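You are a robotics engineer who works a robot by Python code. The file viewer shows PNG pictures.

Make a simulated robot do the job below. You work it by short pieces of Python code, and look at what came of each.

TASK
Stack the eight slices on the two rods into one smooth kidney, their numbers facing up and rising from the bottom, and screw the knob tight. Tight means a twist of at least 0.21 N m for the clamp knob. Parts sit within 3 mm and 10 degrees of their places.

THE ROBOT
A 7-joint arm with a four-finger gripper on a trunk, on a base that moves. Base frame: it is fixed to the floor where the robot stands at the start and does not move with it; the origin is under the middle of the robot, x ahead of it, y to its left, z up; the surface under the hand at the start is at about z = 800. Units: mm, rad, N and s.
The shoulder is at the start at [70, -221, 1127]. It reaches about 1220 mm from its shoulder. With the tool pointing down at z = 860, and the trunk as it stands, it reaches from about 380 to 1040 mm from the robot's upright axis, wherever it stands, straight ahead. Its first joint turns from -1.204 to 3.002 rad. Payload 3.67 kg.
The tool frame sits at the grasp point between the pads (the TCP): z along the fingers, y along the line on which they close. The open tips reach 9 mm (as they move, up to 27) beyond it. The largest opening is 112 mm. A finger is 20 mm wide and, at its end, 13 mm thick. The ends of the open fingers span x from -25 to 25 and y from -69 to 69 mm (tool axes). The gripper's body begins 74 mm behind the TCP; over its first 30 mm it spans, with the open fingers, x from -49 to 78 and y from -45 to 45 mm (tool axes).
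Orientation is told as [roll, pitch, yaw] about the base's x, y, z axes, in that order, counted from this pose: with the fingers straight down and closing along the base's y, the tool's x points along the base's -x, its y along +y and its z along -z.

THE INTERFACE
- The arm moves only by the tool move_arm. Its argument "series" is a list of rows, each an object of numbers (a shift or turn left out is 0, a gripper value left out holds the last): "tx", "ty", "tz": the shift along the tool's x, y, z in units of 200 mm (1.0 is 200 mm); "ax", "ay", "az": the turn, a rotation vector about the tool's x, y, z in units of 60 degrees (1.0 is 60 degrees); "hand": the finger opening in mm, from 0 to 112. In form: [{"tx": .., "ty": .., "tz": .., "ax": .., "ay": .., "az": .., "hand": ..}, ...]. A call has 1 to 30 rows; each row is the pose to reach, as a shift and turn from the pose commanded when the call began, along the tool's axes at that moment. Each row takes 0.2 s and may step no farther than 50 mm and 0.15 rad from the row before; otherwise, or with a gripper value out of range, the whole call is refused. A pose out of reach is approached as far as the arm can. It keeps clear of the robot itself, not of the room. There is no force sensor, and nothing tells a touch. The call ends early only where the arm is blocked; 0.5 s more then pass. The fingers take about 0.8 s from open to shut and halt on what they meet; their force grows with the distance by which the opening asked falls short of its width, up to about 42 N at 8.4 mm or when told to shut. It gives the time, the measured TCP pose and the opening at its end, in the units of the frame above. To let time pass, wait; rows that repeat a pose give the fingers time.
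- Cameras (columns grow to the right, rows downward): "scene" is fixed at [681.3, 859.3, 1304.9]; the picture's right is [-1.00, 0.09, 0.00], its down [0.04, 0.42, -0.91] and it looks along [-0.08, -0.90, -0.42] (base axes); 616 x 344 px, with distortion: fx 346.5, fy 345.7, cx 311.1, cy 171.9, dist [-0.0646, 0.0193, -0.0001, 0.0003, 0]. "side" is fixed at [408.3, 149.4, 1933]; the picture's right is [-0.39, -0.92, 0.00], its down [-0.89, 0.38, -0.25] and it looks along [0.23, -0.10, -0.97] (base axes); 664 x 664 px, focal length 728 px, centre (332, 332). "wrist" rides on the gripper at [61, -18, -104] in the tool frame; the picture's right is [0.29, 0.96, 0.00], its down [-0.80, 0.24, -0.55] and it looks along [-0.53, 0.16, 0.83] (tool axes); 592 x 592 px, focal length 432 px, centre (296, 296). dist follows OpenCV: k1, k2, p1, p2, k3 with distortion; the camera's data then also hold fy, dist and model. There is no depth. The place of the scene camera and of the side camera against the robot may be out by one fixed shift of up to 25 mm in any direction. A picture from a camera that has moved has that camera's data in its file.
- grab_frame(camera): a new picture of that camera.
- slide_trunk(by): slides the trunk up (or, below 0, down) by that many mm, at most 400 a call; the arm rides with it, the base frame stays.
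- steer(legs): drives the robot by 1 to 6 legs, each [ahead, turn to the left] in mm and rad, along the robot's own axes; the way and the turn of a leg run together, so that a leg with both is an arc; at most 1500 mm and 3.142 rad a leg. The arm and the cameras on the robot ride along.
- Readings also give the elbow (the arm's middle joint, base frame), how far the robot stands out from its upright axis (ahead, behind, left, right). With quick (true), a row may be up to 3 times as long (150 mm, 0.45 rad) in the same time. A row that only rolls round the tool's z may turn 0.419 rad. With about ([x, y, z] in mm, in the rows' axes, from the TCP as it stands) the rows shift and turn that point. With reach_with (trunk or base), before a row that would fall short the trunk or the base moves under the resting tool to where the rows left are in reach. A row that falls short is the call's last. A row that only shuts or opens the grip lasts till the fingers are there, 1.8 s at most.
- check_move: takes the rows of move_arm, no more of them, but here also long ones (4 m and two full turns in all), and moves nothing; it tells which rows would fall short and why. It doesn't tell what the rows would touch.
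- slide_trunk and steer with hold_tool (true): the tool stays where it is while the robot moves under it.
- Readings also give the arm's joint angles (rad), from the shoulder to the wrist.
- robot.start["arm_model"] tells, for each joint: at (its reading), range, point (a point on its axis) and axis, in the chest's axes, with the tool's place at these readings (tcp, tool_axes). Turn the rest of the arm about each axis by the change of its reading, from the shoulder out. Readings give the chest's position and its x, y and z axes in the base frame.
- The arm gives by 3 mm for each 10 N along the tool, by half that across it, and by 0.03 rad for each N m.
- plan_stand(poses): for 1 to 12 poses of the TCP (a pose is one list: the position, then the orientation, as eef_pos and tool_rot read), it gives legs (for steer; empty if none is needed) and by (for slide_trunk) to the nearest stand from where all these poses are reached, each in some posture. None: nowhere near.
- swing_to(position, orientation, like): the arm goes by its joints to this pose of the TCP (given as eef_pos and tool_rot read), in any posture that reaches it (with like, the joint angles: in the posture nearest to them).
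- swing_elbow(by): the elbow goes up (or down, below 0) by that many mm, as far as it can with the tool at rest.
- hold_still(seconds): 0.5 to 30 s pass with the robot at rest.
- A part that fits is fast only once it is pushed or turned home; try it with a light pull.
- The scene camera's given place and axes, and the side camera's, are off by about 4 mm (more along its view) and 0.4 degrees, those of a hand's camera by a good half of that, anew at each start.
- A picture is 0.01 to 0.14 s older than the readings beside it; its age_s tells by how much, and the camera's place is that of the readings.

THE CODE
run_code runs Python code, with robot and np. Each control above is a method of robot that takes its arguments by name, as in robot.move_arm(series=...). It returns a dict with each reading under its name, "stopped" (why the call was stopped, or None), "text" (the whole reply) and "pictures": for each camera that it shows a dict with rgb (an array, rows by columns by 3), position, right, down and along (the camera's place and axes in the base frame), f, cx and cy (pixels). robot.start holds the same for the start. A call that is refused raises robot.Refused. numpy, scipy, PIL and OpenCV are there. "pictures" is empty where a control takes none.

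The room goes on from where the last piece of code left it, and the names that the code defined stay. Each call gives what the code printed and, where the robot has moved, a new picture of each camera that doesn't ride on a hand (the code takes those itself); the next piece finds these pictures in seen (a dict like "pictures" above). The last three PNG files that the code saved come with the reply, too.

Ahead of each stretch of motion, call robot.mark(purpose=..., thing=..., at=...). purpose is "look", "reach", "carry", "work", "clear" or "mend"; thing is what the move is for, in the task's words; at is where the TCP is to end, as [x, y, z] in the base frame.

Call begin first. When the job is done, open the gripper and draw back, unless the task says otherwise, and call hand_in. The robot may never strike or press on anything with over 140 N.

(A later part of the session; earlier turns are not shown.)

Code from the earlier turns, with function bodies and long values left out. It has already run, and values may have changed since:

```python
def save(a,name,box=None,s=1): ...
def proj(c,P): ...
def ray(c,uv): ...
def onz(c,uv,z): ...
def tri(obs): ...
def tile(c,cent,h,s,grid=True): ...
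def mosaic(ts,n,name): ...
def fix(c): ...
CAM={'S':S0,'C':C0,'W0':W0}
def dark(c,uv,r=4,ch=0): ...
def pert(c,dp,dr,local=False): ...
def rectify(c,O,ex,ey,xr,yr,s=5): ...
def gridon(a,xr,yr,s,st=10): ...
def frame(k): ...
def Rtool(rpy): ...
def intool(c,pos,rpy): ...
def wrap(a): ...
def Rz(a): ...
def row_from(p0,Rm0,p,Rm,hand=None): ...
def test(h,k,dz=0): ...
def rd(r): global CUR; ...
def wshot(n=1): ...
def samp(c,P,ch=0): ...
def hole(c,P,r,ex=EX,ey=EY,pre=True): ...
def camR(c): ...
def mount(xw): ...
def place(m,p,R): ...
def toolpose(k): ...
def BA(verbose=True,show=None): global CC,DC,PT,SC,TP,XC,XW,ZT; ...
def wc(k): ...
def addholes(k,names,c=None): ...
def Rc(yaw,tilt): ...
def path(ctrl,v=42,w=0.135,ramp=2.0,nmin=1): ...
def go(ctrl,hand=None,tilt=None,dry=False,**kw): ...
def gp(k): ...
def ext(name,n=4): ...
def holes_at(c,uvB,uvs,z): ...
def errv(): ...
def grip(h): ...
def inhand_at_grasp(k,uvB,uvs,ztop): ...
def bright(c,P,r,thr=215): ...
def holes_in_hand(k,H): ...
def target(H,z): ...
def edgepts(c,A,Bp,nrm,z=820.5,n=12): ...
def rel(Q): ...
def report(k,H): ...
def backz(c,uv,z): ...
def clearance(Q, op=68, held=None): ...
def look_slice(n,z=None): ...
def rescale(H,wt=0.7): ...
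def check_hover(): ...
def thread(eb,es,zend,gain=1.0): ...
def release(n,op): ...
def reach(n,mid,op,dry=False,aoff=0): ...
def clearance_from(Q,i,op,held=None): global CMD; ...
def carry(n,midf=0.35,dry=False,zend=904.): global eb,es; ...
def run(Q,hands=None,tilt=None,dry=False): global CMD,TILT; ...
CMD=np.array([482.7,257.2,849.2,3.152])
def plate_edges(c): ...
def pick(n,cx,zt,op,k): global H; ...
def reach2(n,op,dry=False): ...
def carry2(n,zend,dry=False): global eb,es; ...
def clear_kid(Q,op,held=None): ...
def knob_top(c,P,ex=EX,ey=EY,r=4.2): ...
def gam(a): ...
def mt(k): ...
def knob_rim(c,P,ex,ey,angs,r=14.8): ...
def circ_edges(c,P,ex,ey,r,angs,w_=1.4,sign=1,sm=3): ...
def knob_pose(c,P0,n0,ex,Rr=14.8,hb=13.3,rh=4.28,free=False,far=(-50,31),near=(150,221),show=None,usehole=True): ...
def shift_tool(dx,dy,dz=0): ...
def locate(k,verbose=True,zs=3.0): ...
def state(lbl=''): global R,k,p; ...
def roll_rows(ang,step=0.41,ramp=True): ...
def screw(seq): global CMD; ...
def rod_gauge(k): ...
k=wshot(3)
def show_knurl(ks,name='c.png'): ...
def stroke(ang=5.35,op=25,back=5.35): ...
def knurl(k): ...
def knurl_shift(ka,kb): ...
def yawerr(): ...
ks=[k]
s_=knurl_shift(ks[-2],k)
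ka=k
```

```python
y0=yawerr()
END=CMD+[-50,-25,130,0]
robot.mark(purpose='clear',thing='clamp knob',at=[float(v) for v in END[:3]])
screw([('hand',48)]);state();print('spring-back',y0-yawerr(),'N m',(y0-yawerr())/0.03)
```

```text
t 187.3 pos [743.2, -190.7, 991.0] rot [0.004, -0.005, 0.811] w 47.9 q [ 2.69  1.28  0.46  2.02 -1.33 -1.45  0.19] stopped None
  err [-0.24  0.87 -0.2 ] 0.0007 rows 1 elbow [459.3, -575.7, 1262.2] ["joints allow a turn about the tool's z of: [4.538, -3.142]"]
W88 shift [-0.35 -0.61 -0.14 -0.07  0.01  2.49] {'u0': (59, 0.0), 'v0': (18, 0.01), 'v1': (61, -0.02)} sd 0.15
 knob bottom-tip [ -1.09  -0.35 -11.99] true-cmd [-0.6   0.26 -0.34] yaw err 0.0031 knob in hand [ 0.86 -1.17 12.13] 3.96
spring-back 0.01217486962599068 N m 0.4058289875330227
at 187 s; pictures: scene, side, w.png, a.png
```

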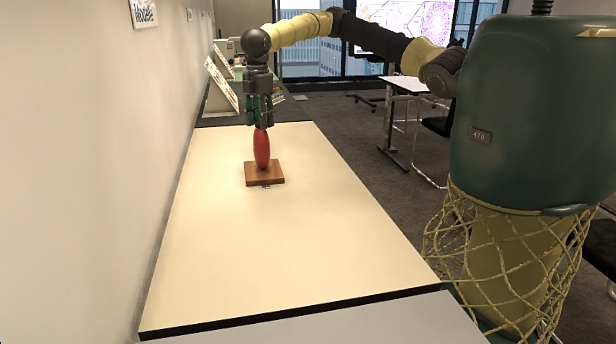

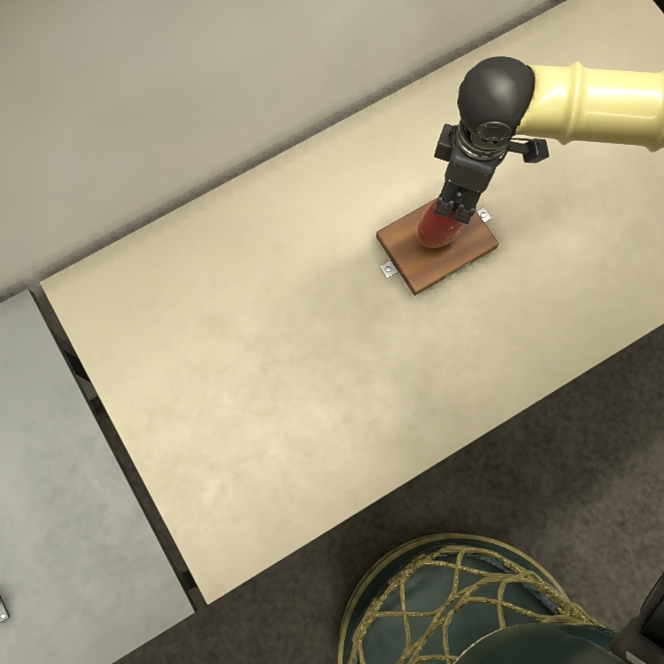

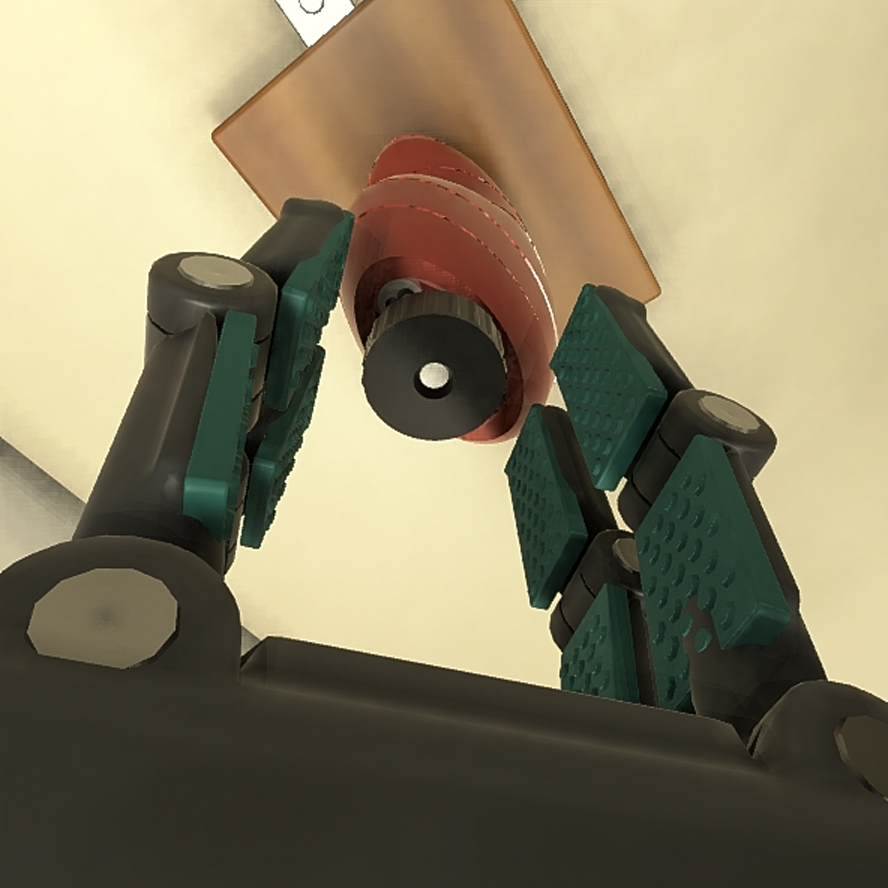

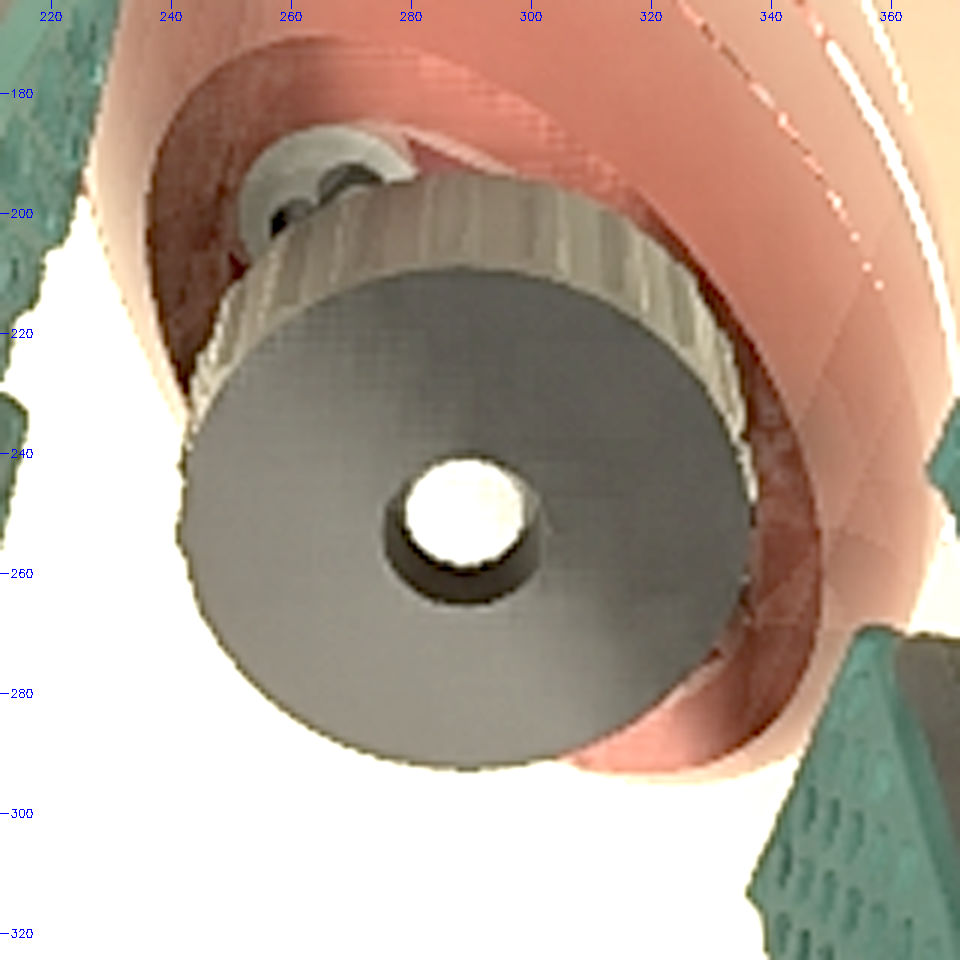

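```python
ctrl=[CMD+[0,0,70,0],END]
go(ctrl,hand=80,dry=True)
go(ctrl,hand=80)
k=wshot(4);save(CAM[k]['rgb'],'w.png',s=1.5)
import numpy as np
from PIL import Image
fr=np.mean([robot.grab_frame(camera='scene')['pictures']['scene']['rgb'].astype(float) for _ in range(6)],0).astype(np.uint8)
Image.fromarray(fr[100:200,215:315]).resize((900,900),Image.BICUBIC).save('a.png')
fr=np.mean([robot.grab_frame(camera='side')['pictures']['side']['rgb'].astype(float) for _ in range(4)],0).astype(np.uint8)
Image.fromarray(fr[160:310,365:515]).resize((900,900),Image.BICUBIC).save('b.png')
```

```text
6 every row is in reach
t 189.2 pos [694.4, -214.6, 1120.9] rot [0.003, -0.005, 0.811] w 80.2 q [ 2.74  1.4   0.76  2.06 -1.26 -1.8   0.25] stopped None
  err [ 0.96  1.97 -0.3 ] 0.0007 rows 6
at 189 s; pictures: scene, side, w.png, a.png, b.png
```

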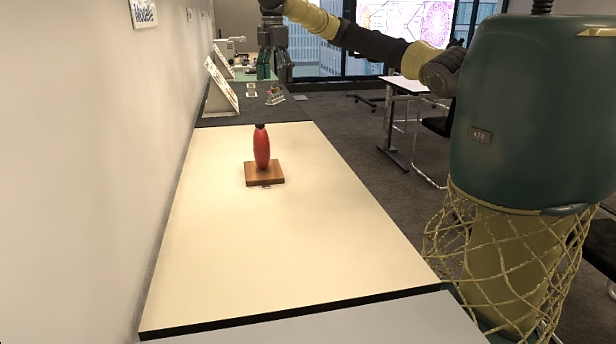

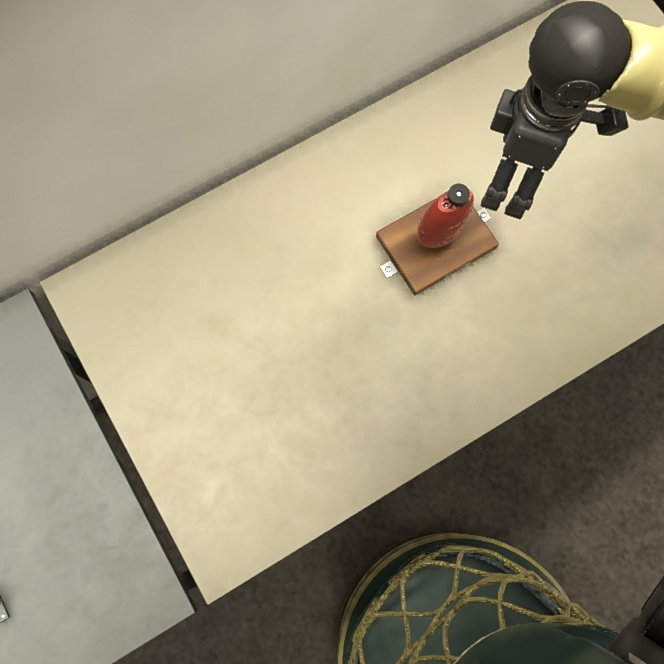

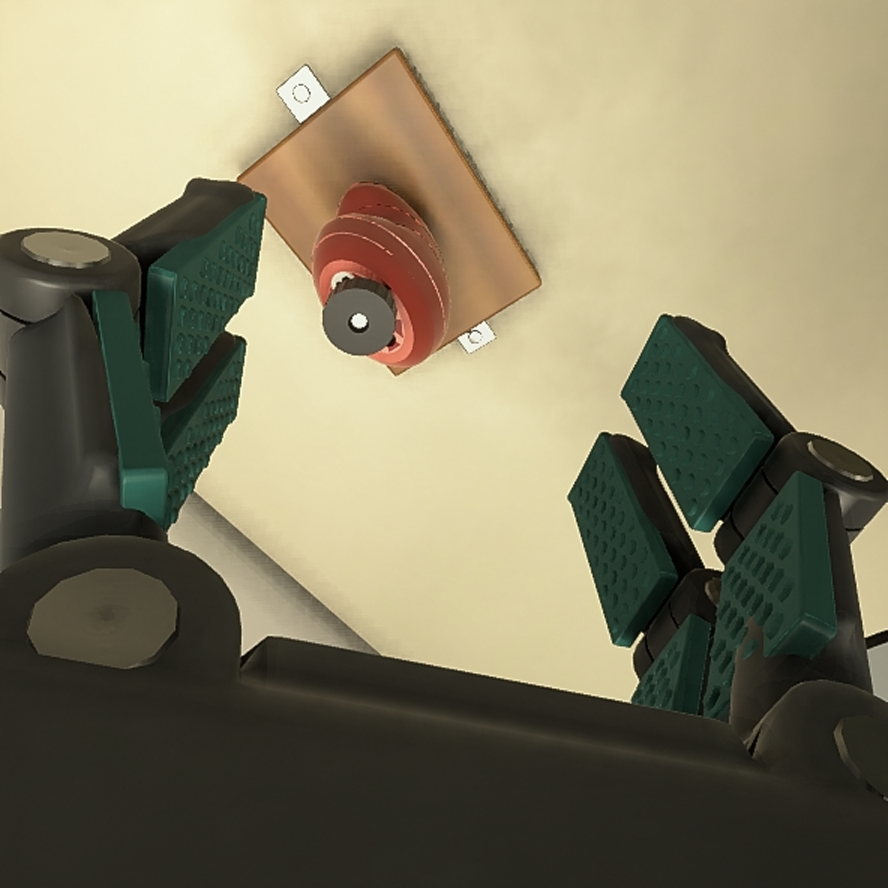

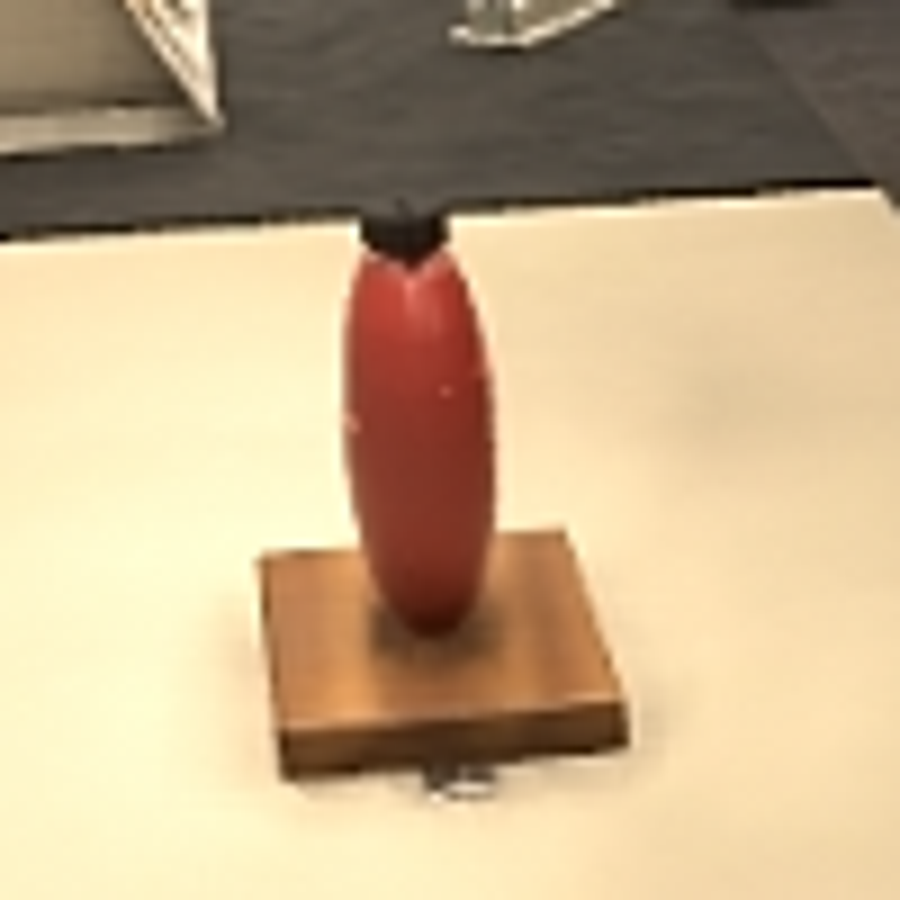

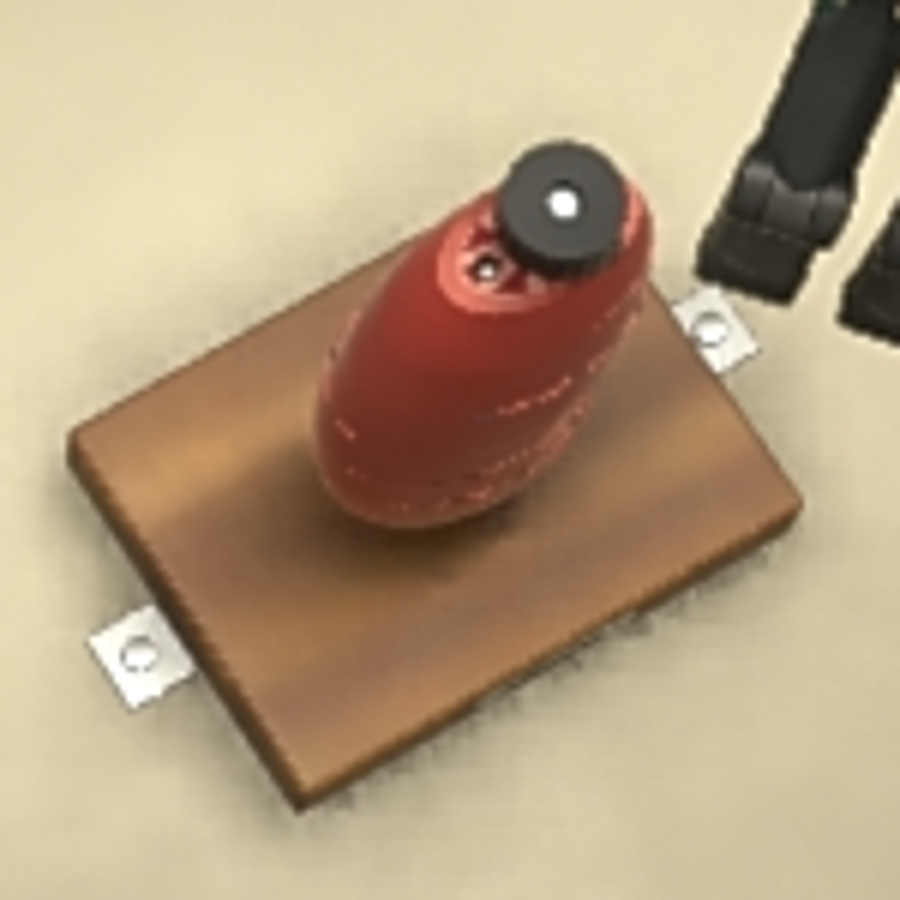

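Request:
hand_in()

```text
Handed in.
```

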